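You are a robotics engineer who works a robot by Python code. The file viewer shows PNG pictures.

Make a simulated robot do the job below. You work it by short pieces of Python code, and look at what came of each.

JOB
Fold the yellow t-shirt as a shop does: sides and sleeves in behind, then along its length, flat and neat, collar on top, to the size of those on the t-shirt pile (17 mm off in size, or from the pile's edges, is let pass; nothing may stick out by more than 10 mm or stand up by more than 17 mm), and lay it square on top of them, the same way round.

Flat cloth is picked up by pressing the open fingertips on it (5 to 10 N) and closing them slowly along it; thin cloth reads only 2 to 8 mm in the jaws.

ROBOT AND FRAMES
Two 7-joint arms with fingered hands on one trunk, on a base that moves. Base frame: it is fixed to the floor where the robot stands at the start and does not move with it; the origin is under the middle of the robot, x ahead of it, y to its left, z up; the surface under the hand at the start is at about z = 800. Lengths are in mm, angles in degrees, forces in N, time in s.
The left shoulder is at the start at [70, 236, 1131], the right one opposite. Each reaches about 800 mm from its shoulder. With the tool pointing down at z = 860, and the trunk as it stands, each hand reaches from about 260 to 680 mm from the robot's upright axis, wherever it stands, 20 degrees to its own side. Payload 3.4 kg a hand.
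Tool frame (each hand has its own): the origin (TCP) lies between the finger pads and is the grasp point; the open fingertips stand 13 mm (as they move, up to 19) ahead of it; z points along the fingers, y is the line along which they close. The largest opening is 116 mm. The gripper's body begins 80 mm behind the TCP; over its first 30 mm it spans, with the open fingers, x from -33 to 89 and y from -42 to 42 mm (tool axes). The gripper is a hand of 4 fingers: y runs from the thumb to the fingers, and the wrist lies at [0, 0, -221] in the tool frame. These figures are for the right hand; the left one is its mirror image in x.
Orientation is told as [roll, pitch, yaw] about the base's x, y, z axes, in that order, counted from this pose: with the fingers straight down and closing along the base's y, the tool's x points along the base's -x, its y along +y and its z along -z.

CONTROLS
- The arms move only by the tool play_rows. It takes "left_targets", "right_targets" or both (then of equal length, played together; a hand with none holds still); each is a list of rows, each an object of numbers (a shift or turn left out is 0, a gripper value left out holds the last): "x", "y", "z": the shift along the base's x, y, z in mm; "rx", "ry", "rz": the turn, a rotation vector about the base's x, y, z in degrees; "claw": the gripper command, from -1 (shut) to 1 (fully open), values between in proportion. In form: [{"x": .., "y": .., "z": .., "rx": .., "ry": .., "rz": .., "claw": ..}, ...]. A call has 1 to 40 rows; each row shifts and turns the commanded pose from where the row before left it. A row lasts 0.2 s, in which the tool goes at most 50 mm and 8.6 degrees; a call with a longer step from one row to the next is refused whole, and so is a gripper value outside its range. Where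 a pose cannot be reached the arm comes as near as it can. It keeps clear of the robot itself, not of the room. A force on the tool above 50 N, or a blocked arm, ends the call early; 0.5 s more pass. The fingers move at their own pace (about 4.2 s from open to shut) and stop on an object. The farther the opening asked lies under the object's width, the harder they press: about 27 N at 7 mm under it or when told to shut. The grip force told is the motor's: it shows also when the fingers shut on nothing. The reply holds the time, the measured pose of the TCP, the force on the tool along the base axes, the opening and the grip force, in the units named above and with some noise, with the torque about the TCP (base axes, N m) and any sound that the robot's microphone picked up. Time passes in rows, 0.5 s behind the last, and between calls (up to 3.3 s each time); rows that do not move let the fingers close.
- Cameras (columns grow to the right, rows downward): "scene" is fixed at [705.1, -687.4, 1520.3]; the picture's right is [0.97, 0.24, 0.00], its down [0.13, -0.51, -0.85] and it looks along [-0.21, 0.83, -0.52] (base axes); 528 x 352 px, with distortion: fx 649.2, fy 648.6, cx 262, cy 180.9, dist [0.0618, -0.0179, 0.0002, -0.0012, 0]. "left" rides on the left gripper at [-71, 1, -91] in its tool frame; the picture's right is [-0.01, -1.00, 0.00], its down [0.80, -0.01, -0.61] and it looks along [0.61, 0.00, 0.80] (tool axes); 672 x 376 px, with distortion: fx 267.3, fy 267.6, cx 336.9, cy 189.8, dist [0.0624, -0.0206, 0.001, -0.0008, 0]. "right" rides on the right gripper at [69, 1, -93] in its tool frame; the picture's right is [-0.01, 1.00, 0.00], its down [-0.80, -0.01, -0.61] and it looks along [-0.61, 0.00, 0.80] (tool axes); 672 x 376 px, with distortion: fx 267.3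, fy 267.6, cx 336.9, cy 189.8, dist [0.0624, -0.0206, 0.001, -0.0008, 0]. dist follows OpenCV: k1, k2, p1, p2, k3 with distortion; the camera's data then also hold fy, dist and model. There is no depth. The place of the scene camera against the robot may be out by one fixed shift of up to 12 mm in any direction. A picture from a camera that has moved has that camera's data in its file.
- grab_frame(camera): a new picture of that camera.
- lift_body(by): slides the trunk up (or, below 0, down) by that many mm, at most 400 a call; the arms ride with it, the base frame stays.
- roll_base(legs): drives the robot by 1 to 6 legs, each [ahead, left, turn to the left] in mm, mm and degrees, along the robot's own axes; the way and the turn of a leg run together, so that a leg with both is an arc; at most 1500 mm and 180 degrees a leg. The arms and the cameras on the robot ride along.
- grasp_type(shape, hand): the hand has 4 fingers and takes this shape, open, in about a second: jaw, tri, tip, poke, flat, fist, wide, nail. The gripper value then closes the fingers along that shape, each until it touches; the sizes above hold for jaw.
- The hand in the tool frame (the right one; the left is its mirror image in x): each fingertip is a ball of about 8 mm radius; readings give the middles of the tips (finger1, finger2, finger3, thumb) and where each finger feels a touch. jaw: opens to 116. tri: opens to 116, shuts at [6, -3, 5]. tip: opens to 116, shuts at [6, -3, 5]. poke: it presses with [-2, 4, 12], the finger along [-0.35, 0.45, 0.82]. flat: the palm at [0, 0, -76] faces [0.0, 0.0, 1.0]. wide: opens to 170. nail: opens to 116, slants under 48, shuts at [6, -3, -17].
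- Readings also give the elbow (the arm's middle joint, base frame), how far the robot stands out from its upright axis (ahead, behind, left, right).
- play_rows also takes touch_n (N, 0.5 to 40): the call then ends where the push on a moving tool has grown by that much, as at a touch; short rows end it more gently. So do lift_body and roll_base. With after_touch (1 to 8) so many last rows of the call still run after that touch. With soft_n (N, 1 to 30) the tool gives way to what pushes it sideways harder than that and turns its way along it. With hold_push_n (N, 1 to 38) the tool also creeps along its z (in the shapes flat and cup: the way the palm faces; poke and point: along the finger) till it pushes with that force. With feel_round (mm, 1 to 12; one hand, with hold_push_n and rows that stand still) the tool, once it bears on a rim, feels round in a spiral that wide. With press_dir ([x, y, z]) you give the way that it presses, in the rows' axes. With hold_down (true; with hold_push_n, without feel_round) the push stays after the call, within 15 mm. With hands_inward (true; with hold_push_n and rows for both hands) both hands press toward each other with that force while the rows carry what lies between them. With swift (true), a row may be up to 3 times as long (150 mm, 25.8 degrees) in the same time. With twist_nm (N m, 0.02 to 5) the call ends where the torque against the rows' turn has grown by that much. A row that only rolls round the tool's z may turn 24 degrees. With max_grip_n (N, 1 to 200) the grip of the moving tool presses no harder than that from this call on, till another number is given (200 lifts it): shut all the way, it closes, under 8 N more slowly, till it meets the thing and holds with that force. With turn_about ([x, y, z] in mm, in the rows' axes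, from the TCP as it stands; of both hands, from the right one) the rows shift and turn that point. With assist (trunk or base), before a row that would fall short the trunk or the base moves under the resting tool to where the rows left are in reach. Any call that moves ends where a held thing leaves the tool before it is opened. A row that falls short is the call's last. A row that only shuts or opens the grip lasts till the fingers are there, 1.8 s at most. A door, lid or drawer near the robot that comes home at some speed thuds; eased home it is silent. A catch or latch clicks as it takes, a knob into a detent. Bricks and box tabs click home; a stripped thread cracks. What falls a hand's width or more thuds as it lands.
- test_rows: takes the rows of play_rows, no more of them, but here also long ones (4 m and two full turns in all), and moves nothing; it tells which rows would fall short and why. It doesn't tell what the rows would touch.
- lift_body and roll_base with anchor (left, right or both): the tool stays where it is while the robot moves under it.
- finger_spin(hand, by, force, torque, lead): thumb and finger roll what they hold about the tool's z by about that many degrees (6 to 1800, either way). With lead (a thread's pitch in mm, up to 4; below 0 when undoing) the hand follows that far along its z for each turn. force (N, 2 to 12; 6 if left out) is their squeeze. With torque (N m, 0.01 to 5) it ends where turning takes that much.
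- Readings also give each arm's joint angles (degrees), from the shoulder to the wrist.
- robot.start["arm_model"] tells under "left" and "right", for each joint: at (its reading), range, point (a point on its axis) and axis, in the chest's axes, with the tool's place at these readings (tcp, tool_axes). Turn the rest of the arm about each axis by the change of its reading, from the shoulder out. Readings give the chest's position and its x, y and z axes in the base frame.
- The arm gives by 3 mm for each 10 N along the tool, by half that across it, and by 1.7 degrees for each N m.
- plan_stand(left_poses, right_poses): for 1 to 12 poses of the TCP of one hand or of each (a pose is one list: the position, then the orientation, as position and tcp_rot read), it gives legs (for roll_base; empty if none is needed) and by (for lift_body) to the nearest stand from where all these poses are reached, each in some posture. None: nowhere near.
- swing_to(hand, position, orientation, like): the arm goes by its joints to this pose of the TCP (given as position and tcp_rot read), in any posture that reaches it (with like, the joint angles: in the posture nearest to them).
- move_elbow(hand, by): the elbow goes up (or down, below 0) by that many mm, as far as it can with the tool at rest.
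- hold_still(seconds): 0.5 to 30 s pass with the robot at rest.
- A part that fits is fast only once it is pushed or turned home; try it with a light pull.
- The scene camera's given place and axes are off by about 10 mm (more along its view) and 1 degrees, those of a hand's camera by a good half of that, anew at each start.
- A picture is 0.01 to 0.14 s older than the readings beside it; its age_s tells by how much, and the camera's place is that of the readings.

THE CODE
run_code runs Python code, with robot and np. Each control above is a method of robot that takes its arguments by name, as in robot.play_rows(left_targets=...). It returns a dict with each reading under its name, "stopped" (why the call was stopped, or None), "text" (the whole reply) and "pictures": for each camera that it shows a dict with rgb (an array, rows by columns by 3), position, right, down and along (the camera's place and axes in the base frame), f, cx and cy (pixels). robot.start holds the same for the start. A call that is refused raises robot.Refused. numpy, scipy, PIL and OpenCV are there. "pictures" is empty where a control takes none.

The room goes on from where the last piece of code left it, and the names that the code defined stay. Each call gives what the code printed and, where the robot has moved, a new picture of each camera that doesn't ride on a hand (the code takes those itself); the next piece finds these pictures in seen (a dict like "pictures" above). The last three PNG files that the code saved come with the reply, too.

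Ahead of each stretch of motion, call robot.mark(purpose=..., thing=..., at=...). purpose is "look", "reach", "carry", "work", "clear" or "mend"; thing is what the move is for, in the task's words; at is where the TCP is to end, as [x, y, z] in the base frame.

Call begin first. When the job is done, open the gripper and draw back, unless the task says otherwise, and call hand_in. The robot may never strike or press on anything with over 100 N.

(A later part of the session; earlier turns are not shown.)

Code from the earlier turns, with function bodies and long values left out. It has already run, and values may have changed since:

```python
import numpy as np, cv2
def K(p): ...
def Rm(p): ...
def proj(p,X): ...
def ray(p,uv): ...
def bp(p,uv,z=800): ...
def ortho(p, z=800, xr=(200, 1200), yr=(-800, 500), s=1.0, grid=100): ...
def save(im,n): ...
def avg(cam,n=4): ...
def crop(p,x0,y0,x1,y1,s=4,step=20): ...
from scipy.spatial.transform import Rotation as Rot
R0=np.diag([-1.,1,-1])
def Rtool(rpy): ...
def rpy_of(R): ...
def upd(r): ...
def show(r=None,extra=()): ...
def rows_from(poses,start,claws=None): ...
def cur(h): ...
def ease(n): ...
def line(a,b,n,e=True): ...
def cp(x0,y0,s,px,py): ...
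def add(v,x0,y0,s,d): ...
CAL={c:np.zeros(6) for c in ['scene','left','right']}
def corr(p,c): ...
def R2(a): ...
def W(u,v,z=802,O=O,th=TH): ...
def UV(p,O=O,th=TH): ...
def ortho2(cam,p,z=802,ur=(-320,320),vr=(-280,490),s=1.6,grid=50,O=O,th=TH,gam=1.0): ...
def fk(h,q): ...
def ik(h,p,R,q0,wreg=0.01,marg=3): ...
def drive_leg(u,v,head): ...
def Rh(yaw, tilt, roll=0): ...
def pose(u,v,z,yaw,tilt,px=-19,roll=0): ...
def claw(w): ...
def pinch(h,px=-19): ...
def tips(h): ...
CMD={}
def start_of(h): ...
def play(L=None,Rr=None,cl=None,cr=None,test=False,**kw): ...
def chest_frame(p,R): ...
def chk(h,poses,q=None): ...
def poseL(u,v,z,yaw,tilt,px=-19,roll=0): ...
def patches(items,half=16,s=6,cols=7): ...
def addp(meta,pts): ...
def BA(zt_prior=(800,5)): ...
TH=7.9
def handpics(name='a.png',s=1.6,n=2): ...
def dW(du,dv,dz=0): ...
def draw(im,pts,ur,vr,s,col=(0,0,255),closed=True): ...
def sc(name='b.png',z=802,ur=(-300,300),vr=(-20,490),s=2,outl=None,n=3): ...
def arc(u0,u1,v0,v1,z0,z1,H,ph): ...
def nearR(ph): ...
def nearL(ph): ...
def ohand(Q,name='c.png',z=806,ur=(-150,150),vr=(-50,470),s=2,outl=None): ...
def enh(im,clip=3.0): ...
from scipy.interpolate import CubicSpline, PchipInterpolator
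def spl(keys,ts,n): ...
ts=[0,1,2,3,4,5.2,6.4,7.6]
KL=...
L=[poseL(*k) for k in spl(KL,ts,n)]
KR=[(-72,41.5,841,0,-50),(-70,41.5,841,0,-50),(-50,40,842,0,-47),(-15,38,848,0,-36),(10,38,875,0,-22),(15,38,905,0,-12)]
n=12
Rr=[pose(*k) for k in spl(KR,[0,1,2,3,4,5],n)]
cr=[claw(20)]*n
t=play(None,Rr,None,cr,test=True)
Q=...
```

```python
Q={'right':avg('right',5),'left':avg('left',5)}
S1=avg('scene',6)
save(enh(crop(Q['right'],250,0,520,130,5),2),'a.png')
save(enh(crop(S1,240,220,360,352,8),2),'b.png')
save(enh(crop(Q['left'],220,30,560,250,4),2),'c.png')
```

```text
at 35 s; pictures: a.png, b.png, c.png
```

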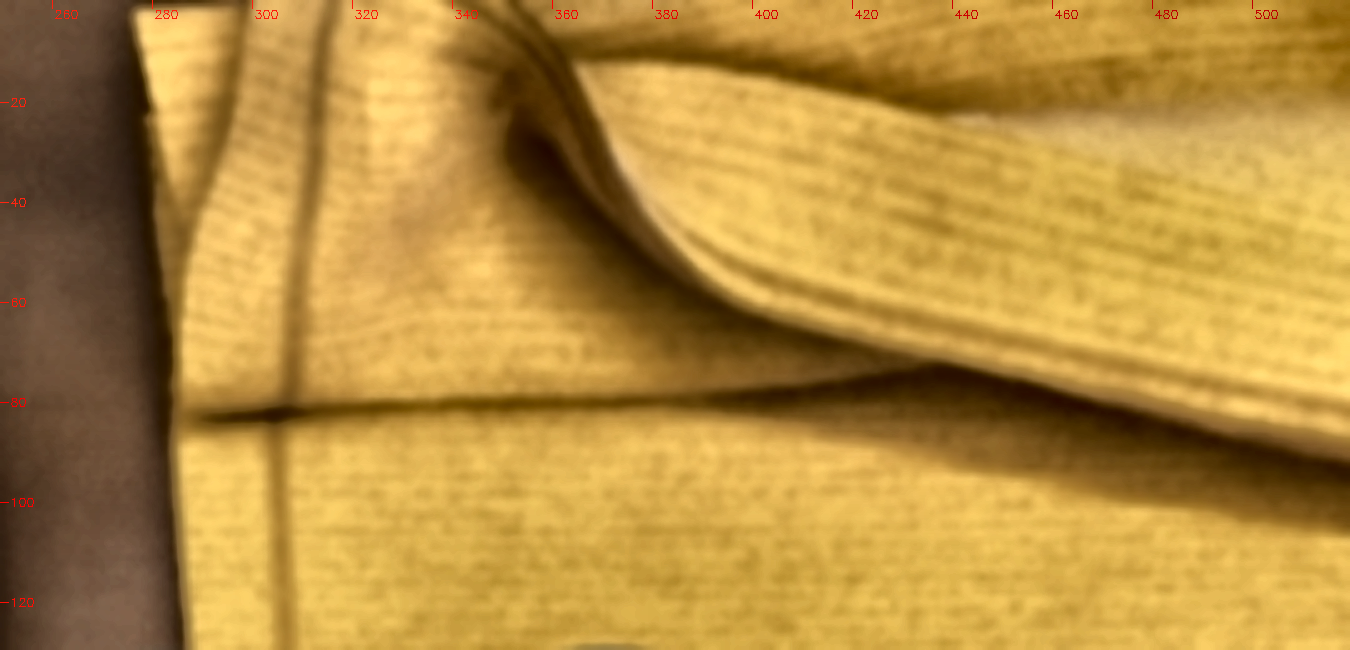

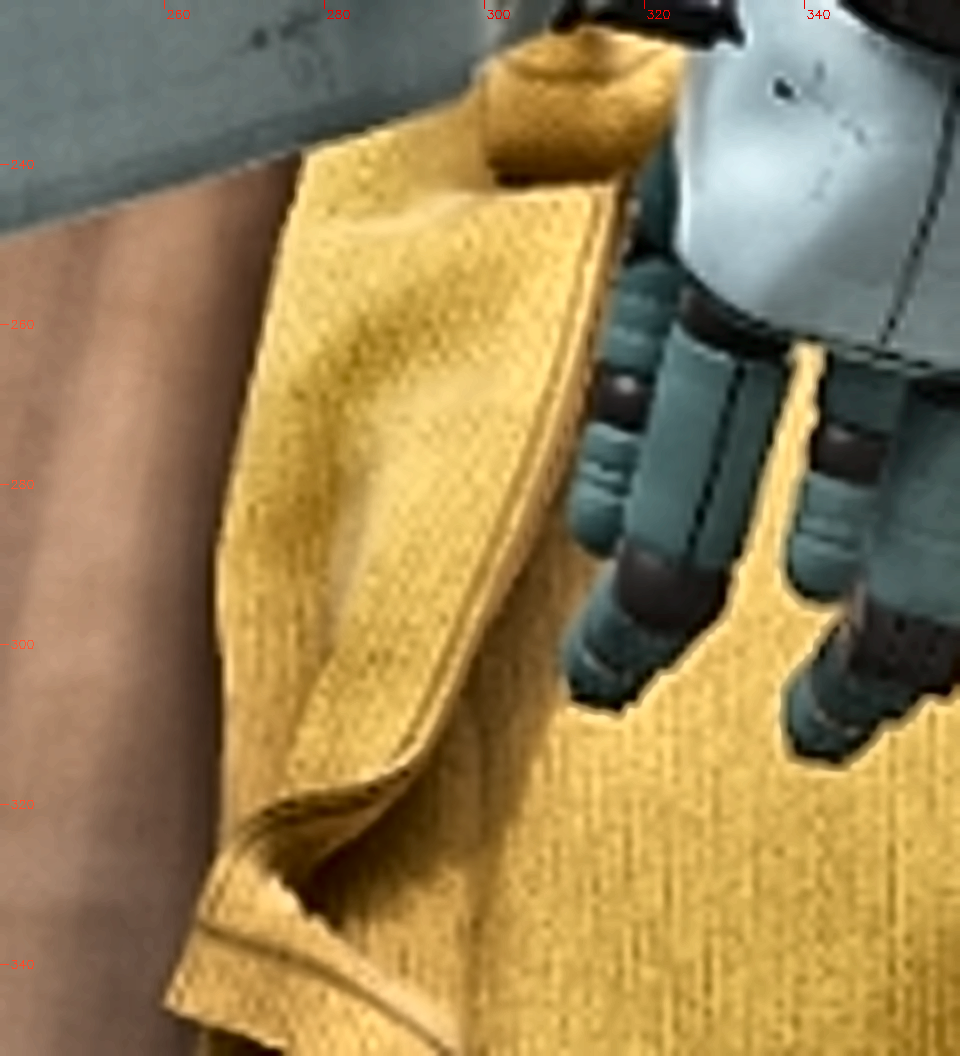

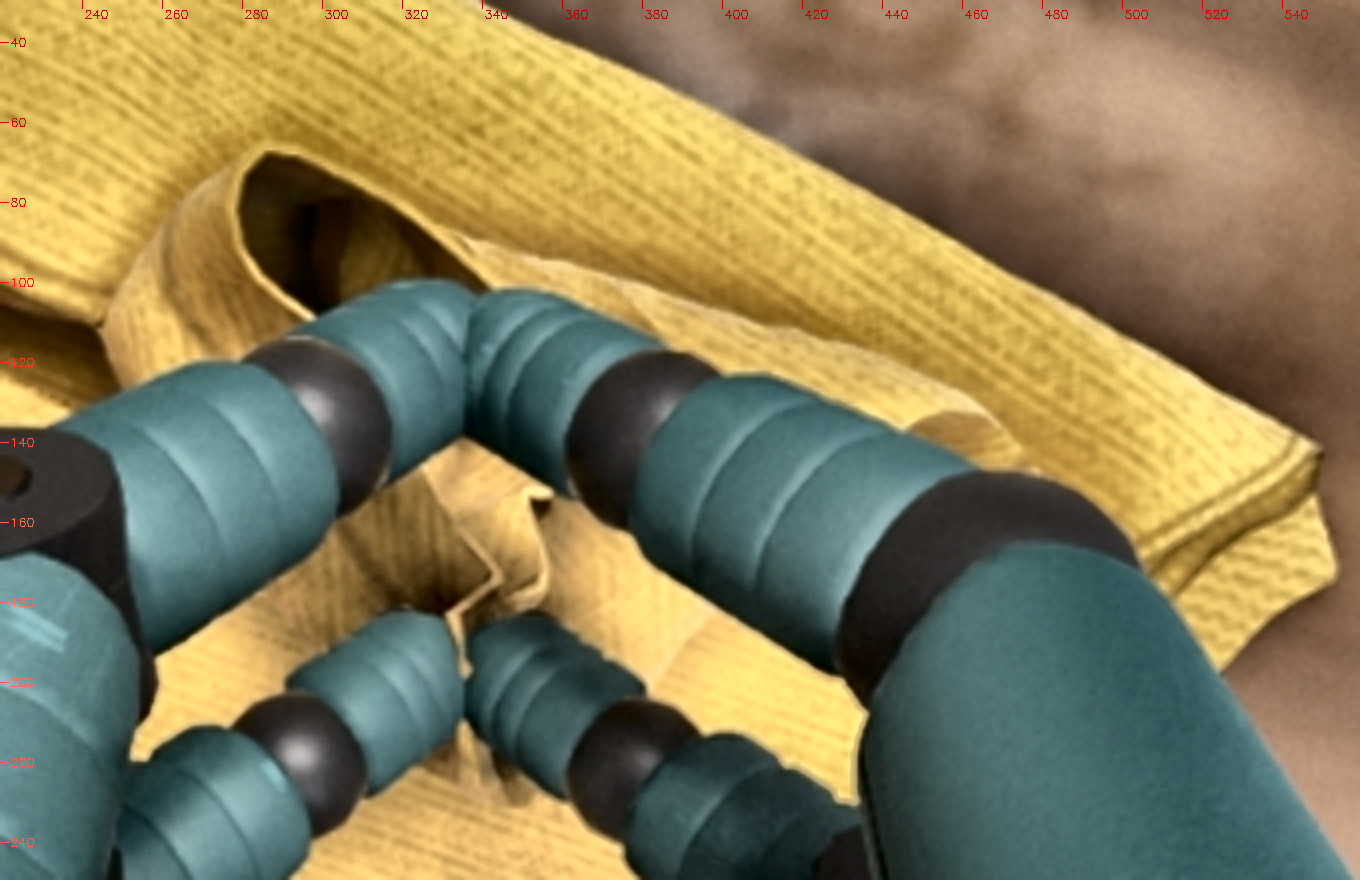

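```python
KL=[(4,324,850,20,-35),(6,324,850,20,-35),(18,324,858,17,-31),(22,322,885,8,-20),(5,318,915,0,-8)]
n=10
L=[poseL(*k) for k in spl(KL,[0,1,2,3,4],n)]
cl=[claw(45)]*n
t=play(L,None,cl,test=True)
if t.startswith('every row'):
    robot.mark(purpose='clear',thing='yellow t-shirt: near cuff',at=L[-1][0].round().tolist())
    r=play(L,None,cl); show()
    Q=handpics(); S1=sc(); ohand(Q)
```

```text
every row is in reach
left fingertips at the last pose, as now bent (base frame): [[569.0, 258.0, 919.0], [607.0, 262.0, 917.0], [606.0, 274.0, 917.0], [568.0, 267.0, 921.0]]
t 37.2 stopped None base [158.2, -1.2, 7.9] chest [160.6, -2.0, 1130.9]
  left [587.9, 265.6, 922.0] [-0.1, -8.1, -172.3] F [0.2, 0.4, -0.6] w 44.9 g 0.0 q [107.8, 46.1, -110.6, 98.1, 107.1, -86.3, -41.9]
  right [638.6, -9.9, 911.6] [0.2, 12.1, 8.2] F [0.9, 0.0, -0.7] w 21.4 g 0.1 q [104.2, 20.3, -110.2, 80.6, 116.0, -84.4, -35.8]
at 37 s; pictures: scene, a.png, b.png, c.png
```

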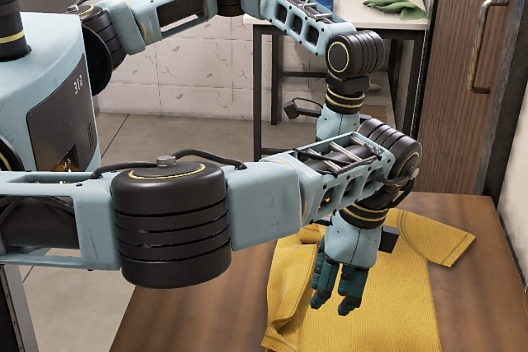

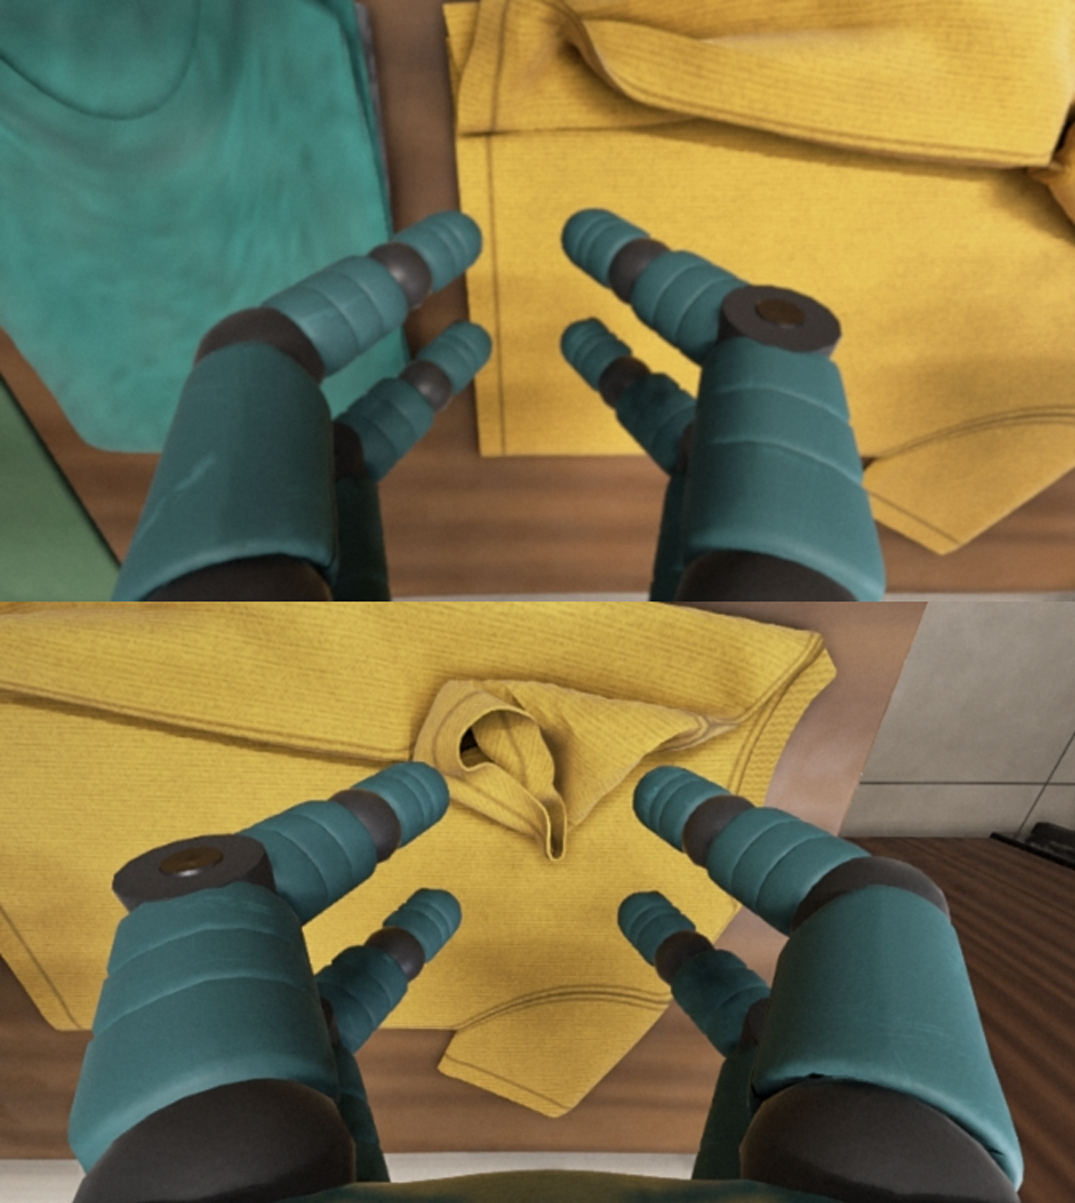

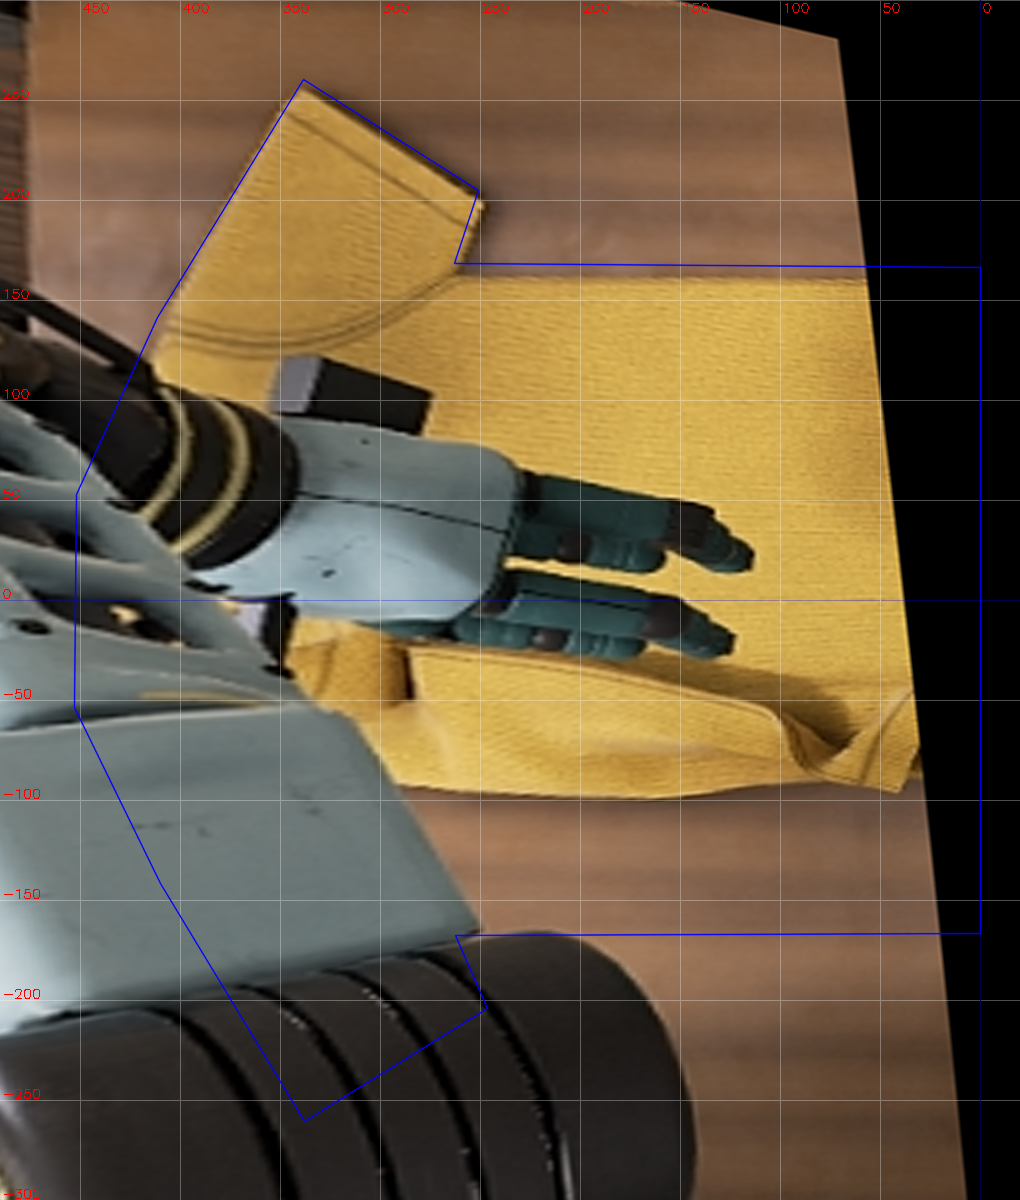

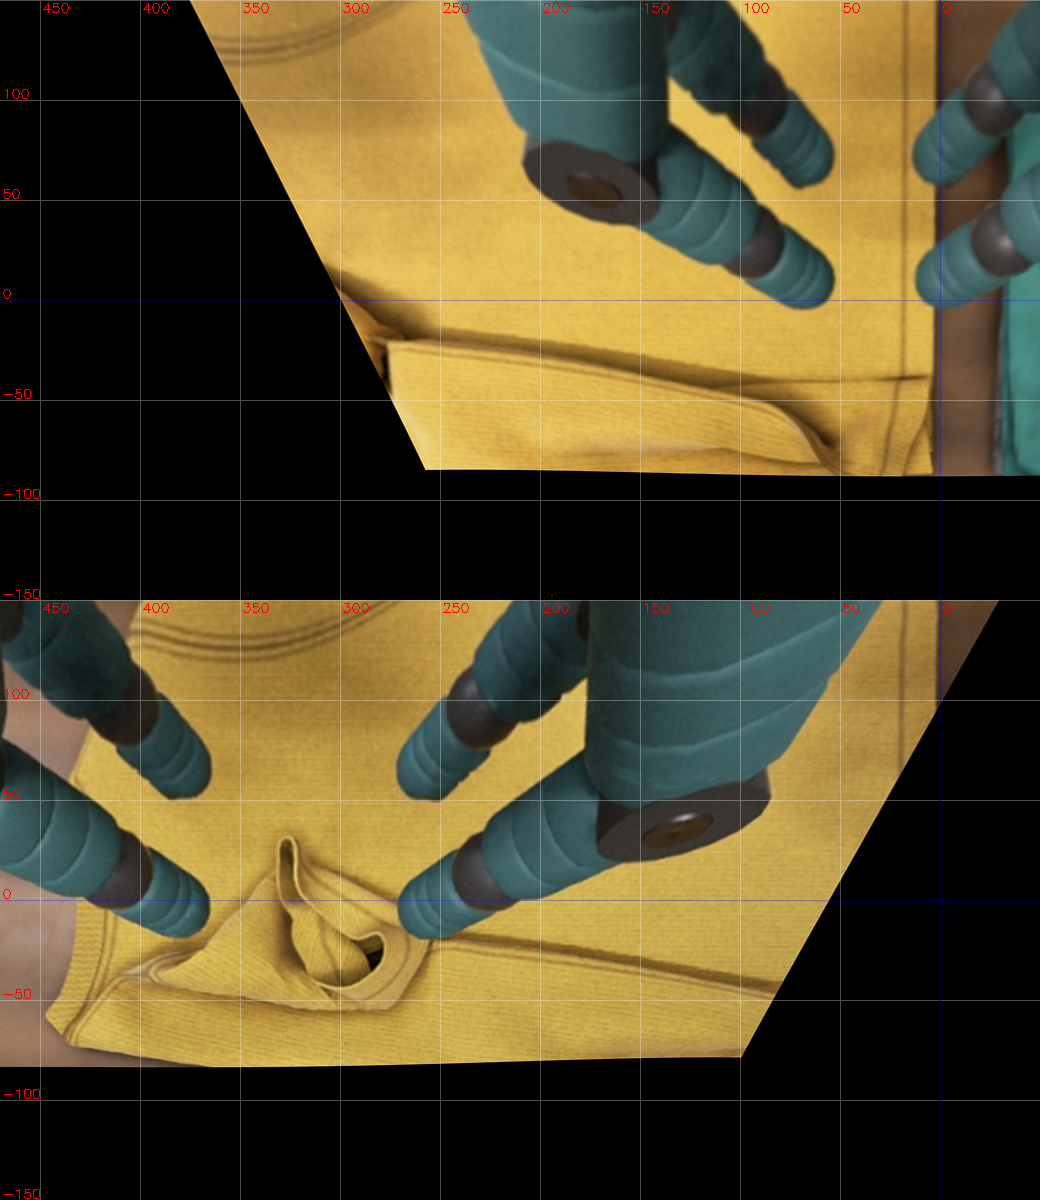

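```python
QA={'right':avg('right',5),'left':avg('left',6)}
save(enh(crop(QA['left'],230,0,540,190,4),2),'a.png')
save(enh(crop(QA['left'],250,35,400,175,8,10),2),'b.png')
print(UV(corr(QA['left'],CAL['left'])['position']),UV(corr(QA['right'],CAL['right'])['position']))
```

```text
[ -62.06107897  314.92316892 1024.61949346] [ -52.73150518   40.39732641 1017.2095738 ]
at 37 s; pictures: a.png, b.png
```

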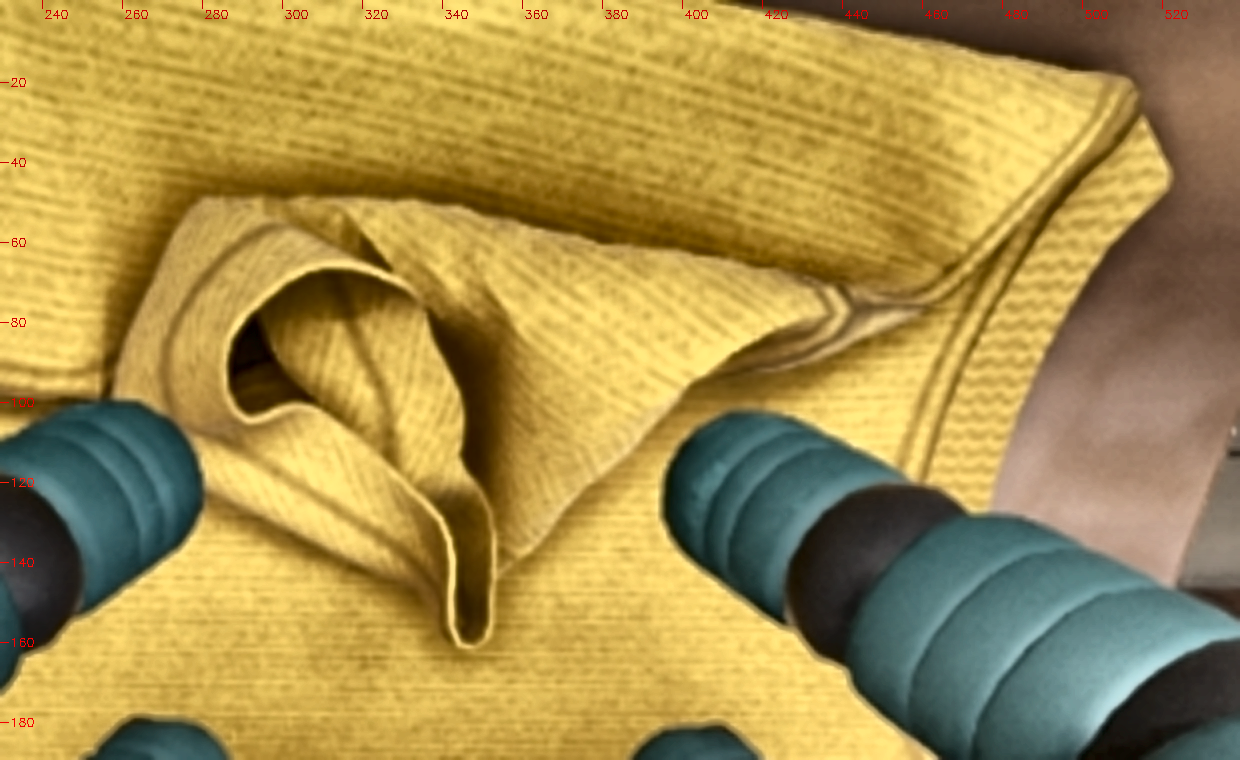

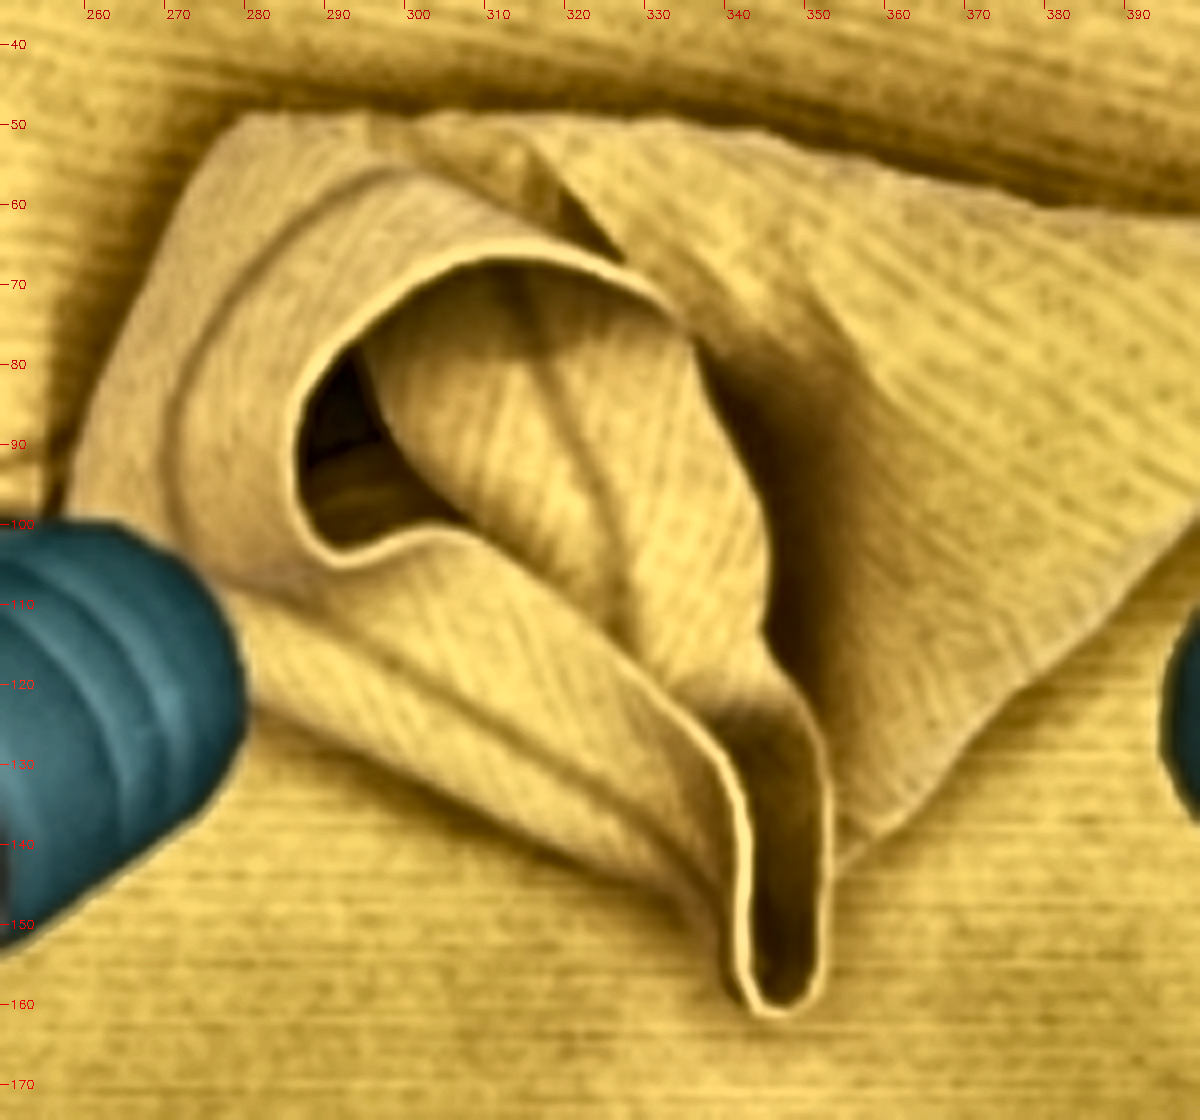

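```python
def Rg(yaw,tau=0,sig=0):
    # yaw: true hand yaw in table axes; tau>0: fingers point to +u; sig>0: fingers point to +v
    Z=Rot.from_euler('z',TH,degrees=True).as_matrix()
    return Z@Rot.from_rotvec([np.radians(sig),-np.radians(tau),0]).as_matrix()@Rot.from_euler('z',yaw,degrees=True).as_matrix()@R0
def pg(u,v,z,yaw,tau=0,sig=0,px=0):
    R=Rg(yaw,tau,sig); return (W(u,v,z)-R@np.array([px,0,5.]),R)
def mid(h): return pinch(h,0).round(1)
hl=pg(-12,309,885,90); hr=pg(-78,33,880,90)
n=14
L=line(start_of('left'),hl,n); Rr=line(start_of('right'),hr,n)
cl=[claw(88)]*n; cr=[claw(64)]*n
print(chk('left',L[3::5]+[pg(-95,315,950,90,0),pg(50,315,825,90,-35)]))
print(chk('right',Rr[3::5]+[pg(-25,33,825,90,-40)]))
t=play(L,Rr,cl,cr,test=True)
if t.startswith('every row'):
    robot.mark(purpose='mend',thing='yellow t-shirt: grip the curled cuff and hem corner anew',at=hr[0].round().tolist())
    r=play(L,Rr,cl,cr); show()
    QB=handpics(n=4); S1=sc(); ohand(QB)
```

```text
[([106.0, 46.0, -110.0, 99.0, 104.0, -85.0, -62.0], np.float64(0.0)), ([105.0, 47.0, -110.0, 103.0, 99.0, -82.0, -98.0], np.float64(0.0)), ([103.0, 49.0, -109.0, 105.0, 96.0, -79.0, -126.0], np.float64(0.0)), ([112.0, 61.0, -105.0, 125.0, 101.0, -88.0, -117.0], np.float64(0.0)), ([78.0, 5.0, -87.0, 15.0, 91.0, -111.0, -169.0], np.float64(12.9))]
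[([104.0, 22.0, -109.0, 88.0, 112.0, -83.0, -51.0], np.float64(0.0)), ([104.0, 27.0, -109.0, 103.0, 103.0, -79.0, -80.0], np.float64(0.0)), ([104.0, 32.0, -109.0, 113.0, 97.0, -75.0, -102.0], np.float64(0.0)), ([80.0, 2.0, -101.0, 35.0, 115.0, -108.0, -145.0], np.float64(0.0))]
every row is in reach
left fingertips at the last pose, as now bent (base frame): [[558.0, 272.0, 884.0], [562.0, 234.0, 884.0], [624.0, 242.0, 884.0], [618.0, 280.0, 884.0]]
right fingertips at the last pose, as now bent (base frame): [[549.0, -46.0, 879.0], [543.0, -9.0, 878.0], [579.0, -4.0, 879.0], [584.0, -41.0, 879.0]]
t 40.5 stopped None base [158.2, -1.2, 7.9] chest [160.1, -2.1, 1130.7]
  left [590.6, 256.8, 888.9] [0.0, -0.1, 97.8] F [-0.4, 1.0, 0.4] w 88.1 g 0.1 q [102.7, 49.1, -108.6, 105.9, 95.5, -79.3, -125.2]
  right [563.5, -25.0, 883.2] [0.2, 0.3, 98.0] F [-0.2, 0.4, -0.3] w 62.7 g 0.1 q [103.8, 32.2, -108.8, 113.5, 96.5, -75.4, -101.7]
at 40 s; pictures: scene, a.png, b.png, c.png
```

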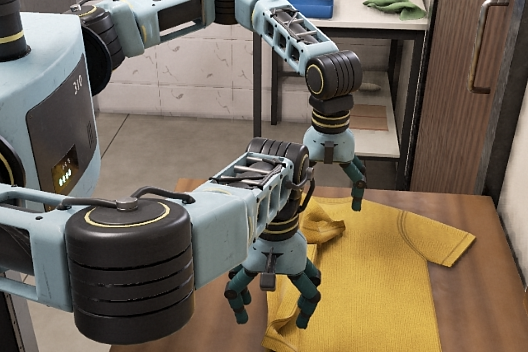

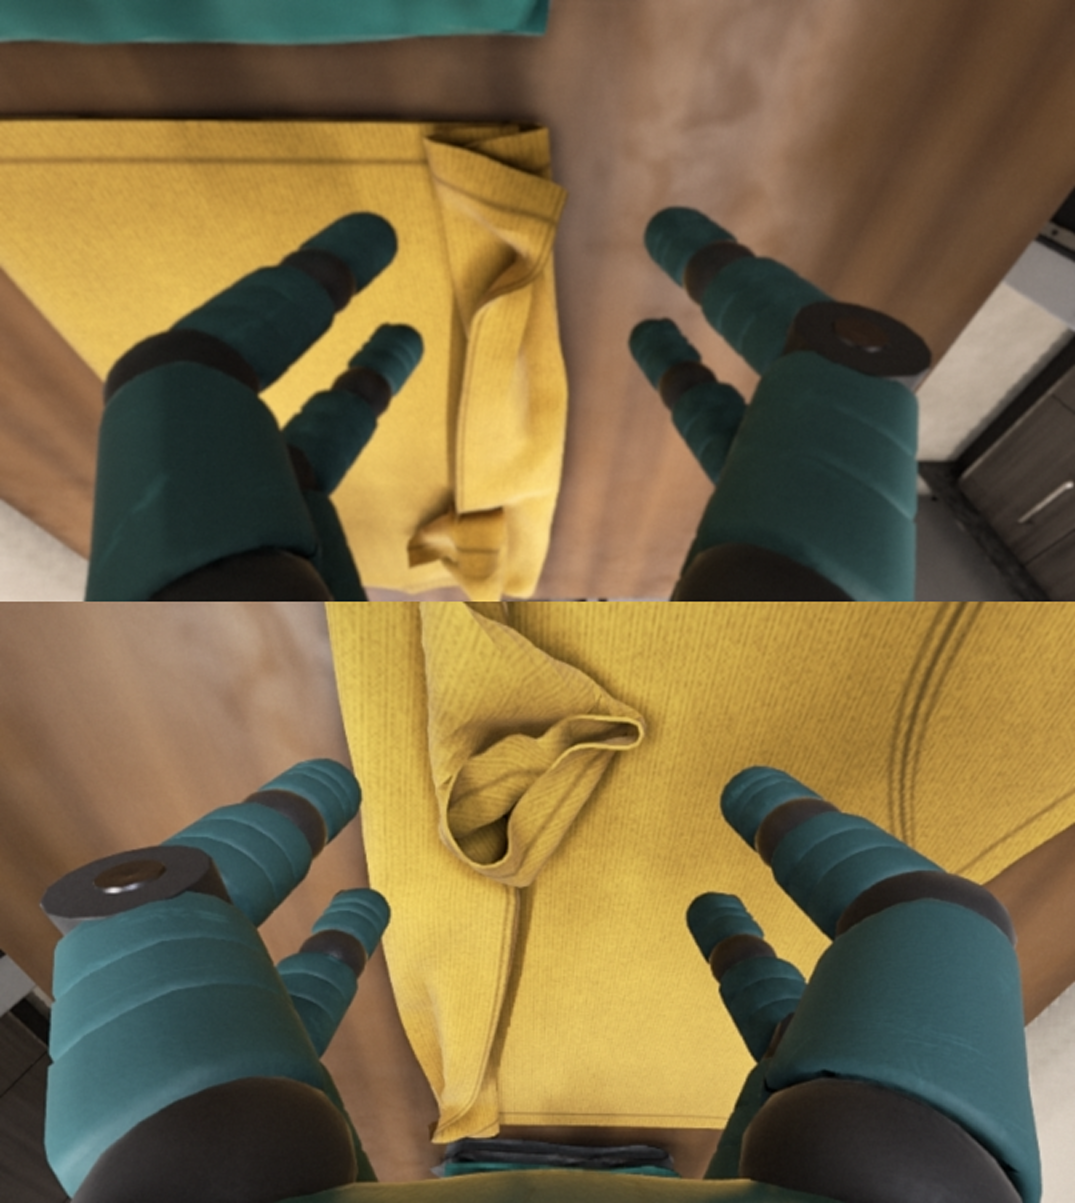

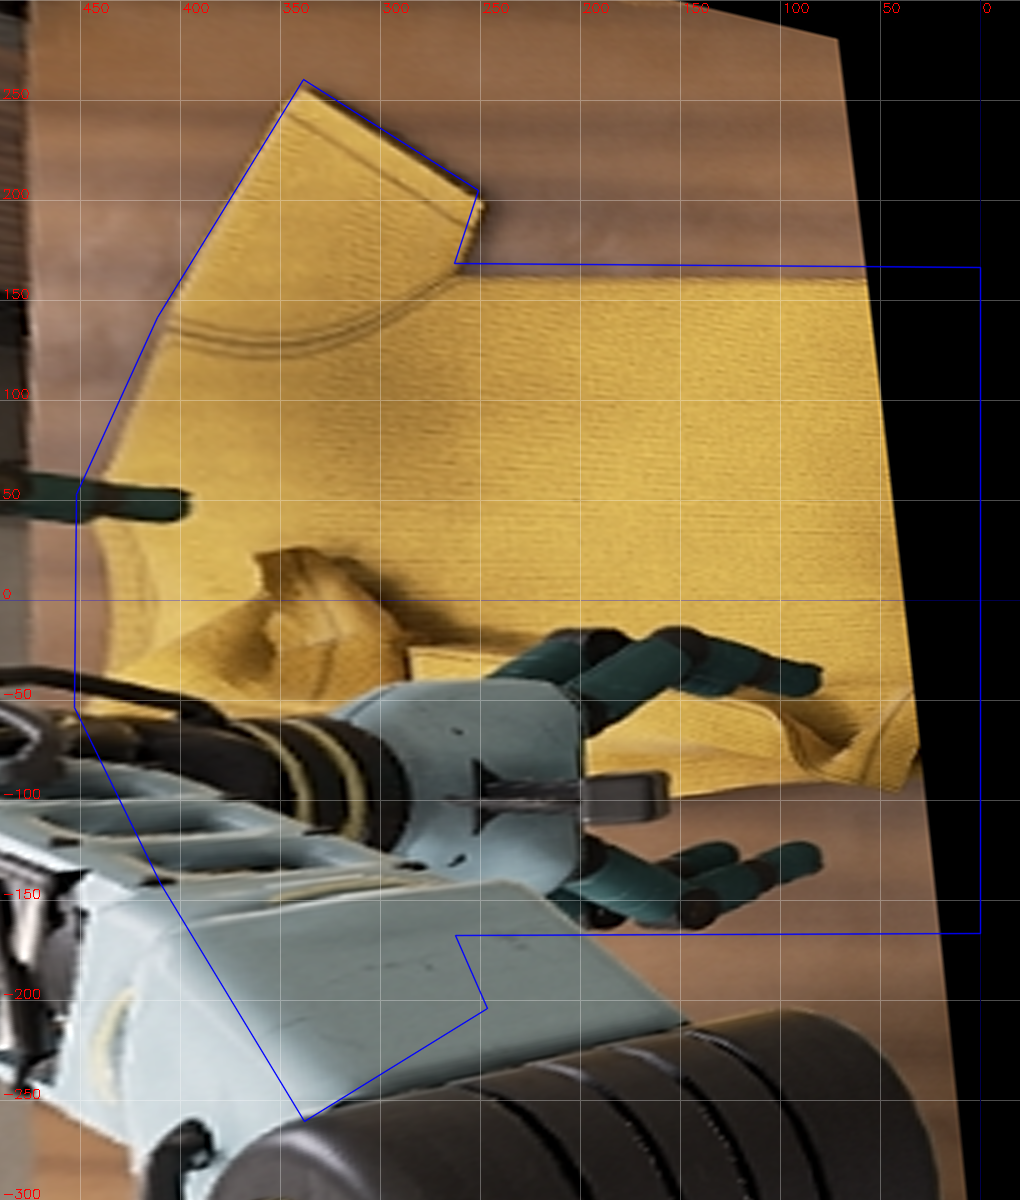

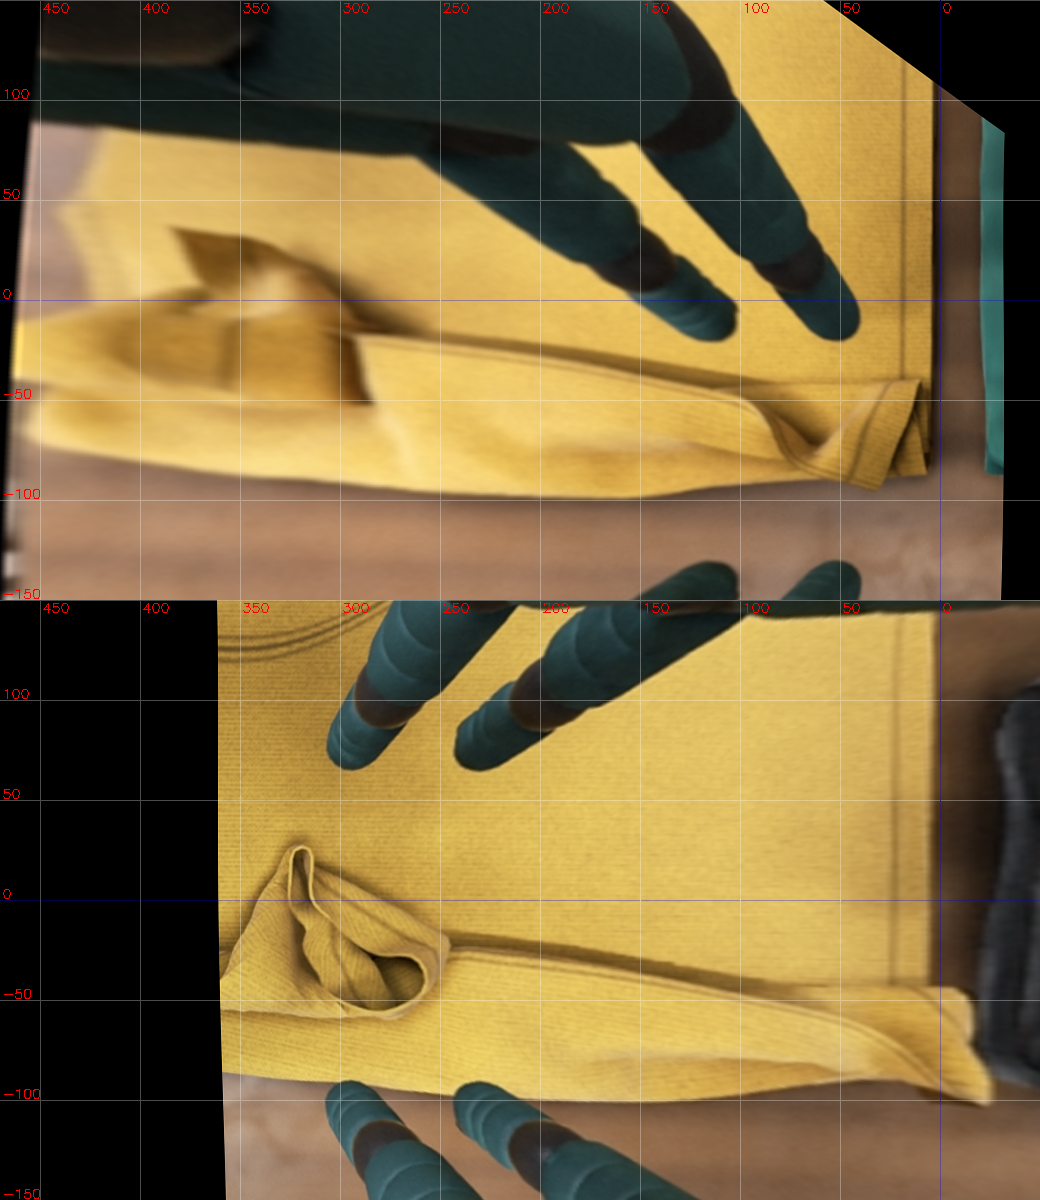

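```python
def tri(*obs):
    A=np.zeros((3,3));b=np.zeros(3);rs=[]
    for cam,p,uv in obs:
        q=corr(p,CAL[cam]); d=ray(q,uv)[0]; M=np.eye(3)-np.outer(d,d); A+=M;b+=M@q['position'];rs.append((M,q['position']))
    x=np.linalg.solve(A,b)
    return UV(x).round(1).tolist(),[round(float(np.linalg.norm(M@(x-o))),1) for M,o in rs]
def hp(px,py,s=1.6):
    return (px/s-0.5,(py/s-0.5) if py<376*s else (py/s-376-0.5))
A=lambda px,py:('left',QA['left'],cp(250,35,8,px,py))
Bl=lambda px,py:('left',QB['left'],hp(px,py))
Br=lambda px,py:('right',QB['right'],hp(px,py))
print('fin tip',tri(A(775,1015),Bl(643,732)))
print('cuff low',tri(A(290,440),Bl(480,868)))
print('cuff back',tri(A(520,242),Bl(441,815)))
print('cuff notch',tri(A(340,565),Bl(506,858)))
print('kink',tri(A(768,635),Bl(540,738)))
print('hem corner',tri(Br(568,191),Bl(432,1140)), tri(Br(568,191),('scene',S1,cp(240,220,8,163,1007))))
print('seam bend',tri(Br(471,322),('scene',S1,cp(240,220,8,415,760))))
print('seam bend',tri(Br(532,257),('scene',S1,cp(240,220,8,240,835))))
print('armpit',tri(Br(458,512),Bl(521,886)))
print('hemZ',tri(Br(425,138),('right',QA['right'],cp(250,0,5,180,418))))
save(enh(crop(QB['right'],230,60,400,260,6,10),2),'a.png')
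```

```text
fin tip ([22.7, 325.4, 826.2], [0.5, 0.5])
cuff low ([-34.8, 286.0, 853.3], [0.1, 0.1])
cuff back ([-47.8, 303.2, 846.7], [0.0, 0.0])
cuff notch ([-25.5, 288.8, 851.0], [0.3, 0.3])
kink ([-14.0, 323.3, 825.7], [0.2, 0.2])
hem corner ([-93.0, 23.3, 825.7], [0.9, 0.9]) ([-95.2, 28.8, 813.0], [0.3, 0.3])
seam bend ([-53.6, 79.9, 829.5], [1.9, 1.9])
seam bend ([-81.8, 37.8, 847.3], [1.4, 1.4])
armpit ([-22.9, 257.7, 822.8], [1.3, 1.3])
hemZ ([-40.9, 7.1, 814.7], [1.5, 1.5])
at 40 s; pictures: a.png
```

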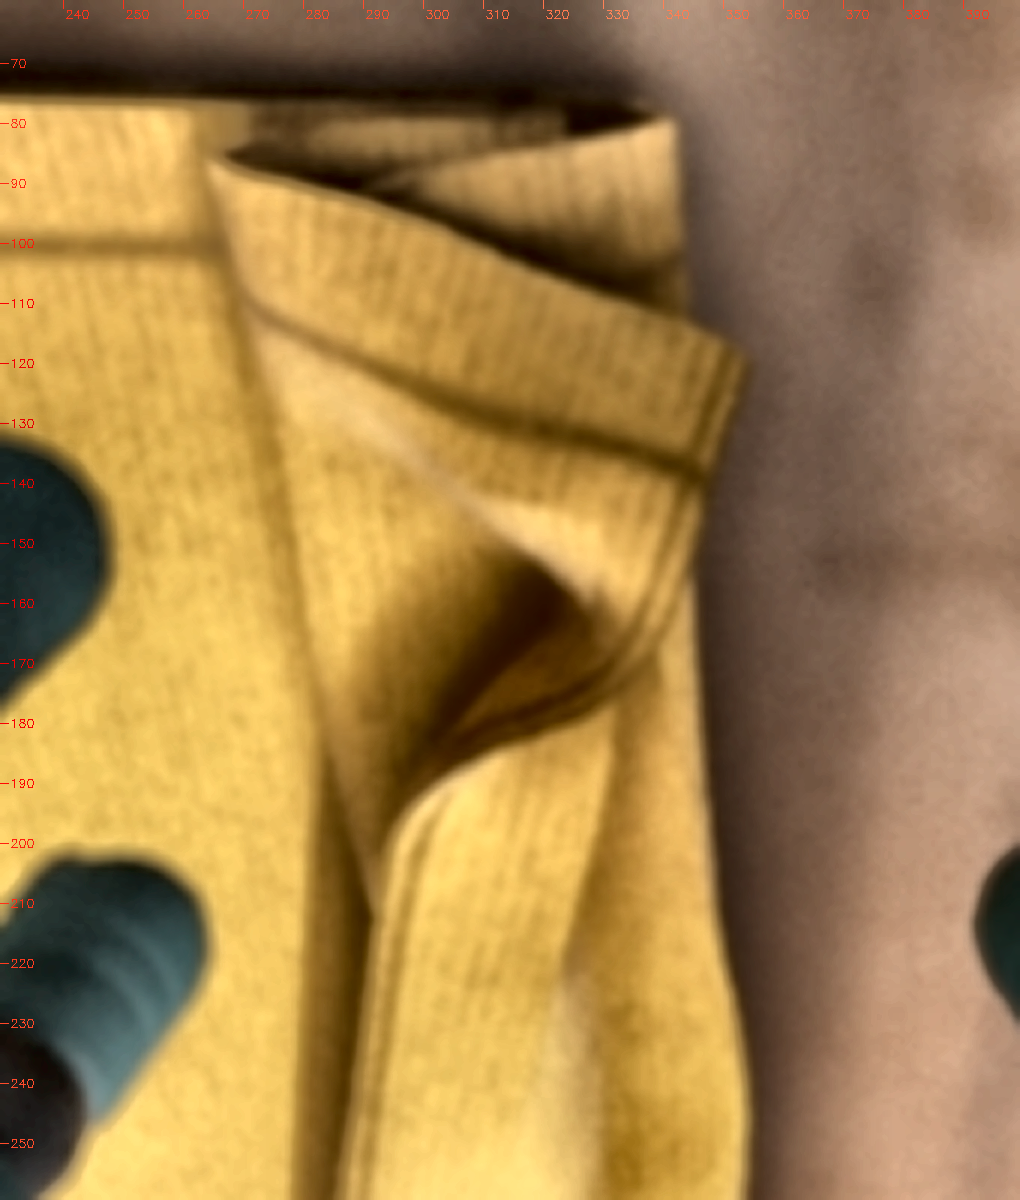

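```python
leg=drive_leg(-408,112,TH); print(leg)
robot.mark(purpose='reach',thing='yellow t-shirt: step closer for cuff and far side',at=hr[0].round().tolist())
r=upd(robot.roll_base(legs=[leg],anchor='right')); CMD.clear(); show(); print(UV(list(r['robot x, y, heading'][:2])+[0]),mid('left'),mid('right'))
# near fingertips are 39.5 mm on the -u side of the hand's middle
m=mid('right')
KR=[(m[0]-39.5,m[1],m[2]),(-119,38,845),(-117,40,819),(-99,40,820),(-80,39,827),(-58,37,832),(-36,34,830),(-15,31,822),(5,29,819),(24,28,821),(34,28,845),(36,30,880)]
n=26
ks=spl(KR,np.arange(len(KR)),n)
Rr=[pg(k[0]+39.5,k[1],k[2],90) for k in ks]
hl=pg(15,326,850,180,px=-19)
L=line(start_of('left'),hl,n); cl=[claw(30)]*n
t=play(L,Rr,cl,None,test=True)
print(UV(hl[0]))
```

```text
[68.65658501293193, 0.3012986206558267, 0.0]
t 42.6 stopped None base [223.4, 4.6, 7.7] chest [227.1, 7.0, 1130.8]
  left [658.0, 265.6, 889.4] [0.0, -0.1, 97.7] F [-0.8, 0.7, 0.8] w 88.1 g 0.1 q [102.7, 49.2, -108.6, 105.9, 95.5, -79.3, -125.2]
  right [563.0, -26.1, 883.5] [0.2, 0.3, 97.9] F [-0.1, 0.0, -0.5] w 62.7 g 0.1 q [105.8, 34.7, -109.4, 128.1, 94.2, -74.3, -89.6]
[-411.27818964  108.48227186    0.        ] [ 55.1 307.3 884.4] [-79.1  31.4 878.5]
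every row is in reach
left fingertips at the last pose, as now bent (base frame): [[623.0, 227.0, 850.0], [661.0, 232.0, 849.0], [647.0, 335.0, 849.0], [609.0, 330.0, 850.0]]
right fingertips at the last pose, as now bent (base frame): [[681.0, -30.0, 880.0], [675.0, 7.0, 879.0], [754.0, 19.0, 880.0], [760.0, -19.0, 880.0]]
[ 34. 326. 855.]
at 43 s; pictures: scene
```

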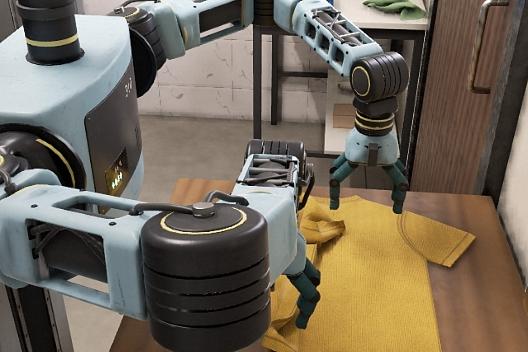

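```python
robot.mark(purpose='work',thing='yellow t-shirt: stroke the near hem corner over flat',at=Rr[-1][0].round().tolist())
r=play(L,Rr,cl,None); show()
Q=handpics(n=4); S1=sc(); ohand(Q)
```

```text
t 48.2 stopped None base [223.3, 4.6, 7.7] chest [228.0, 7.5, 1131.0]
  left [635.1, 281.3, 854.1] [0.1, -0.4, -172.2] F [0.2, 0.4, 0.7] w 29.6 g 0.1 q [102.2, 53.6, -114.0, 110.6, 92.1, -74.4, -34.7]
  right [716.8, -5.7, 885.0] [0.1, 0.0, 97.9] F [-0.4, 0.3, -0.5] w 62.7 g 0.1 q [101.1, 26.0, -107.9, 92.1, 99.7, -76.8, -116.8]
at 48 s; pictures: scene, a.png, b.png, c.png
```

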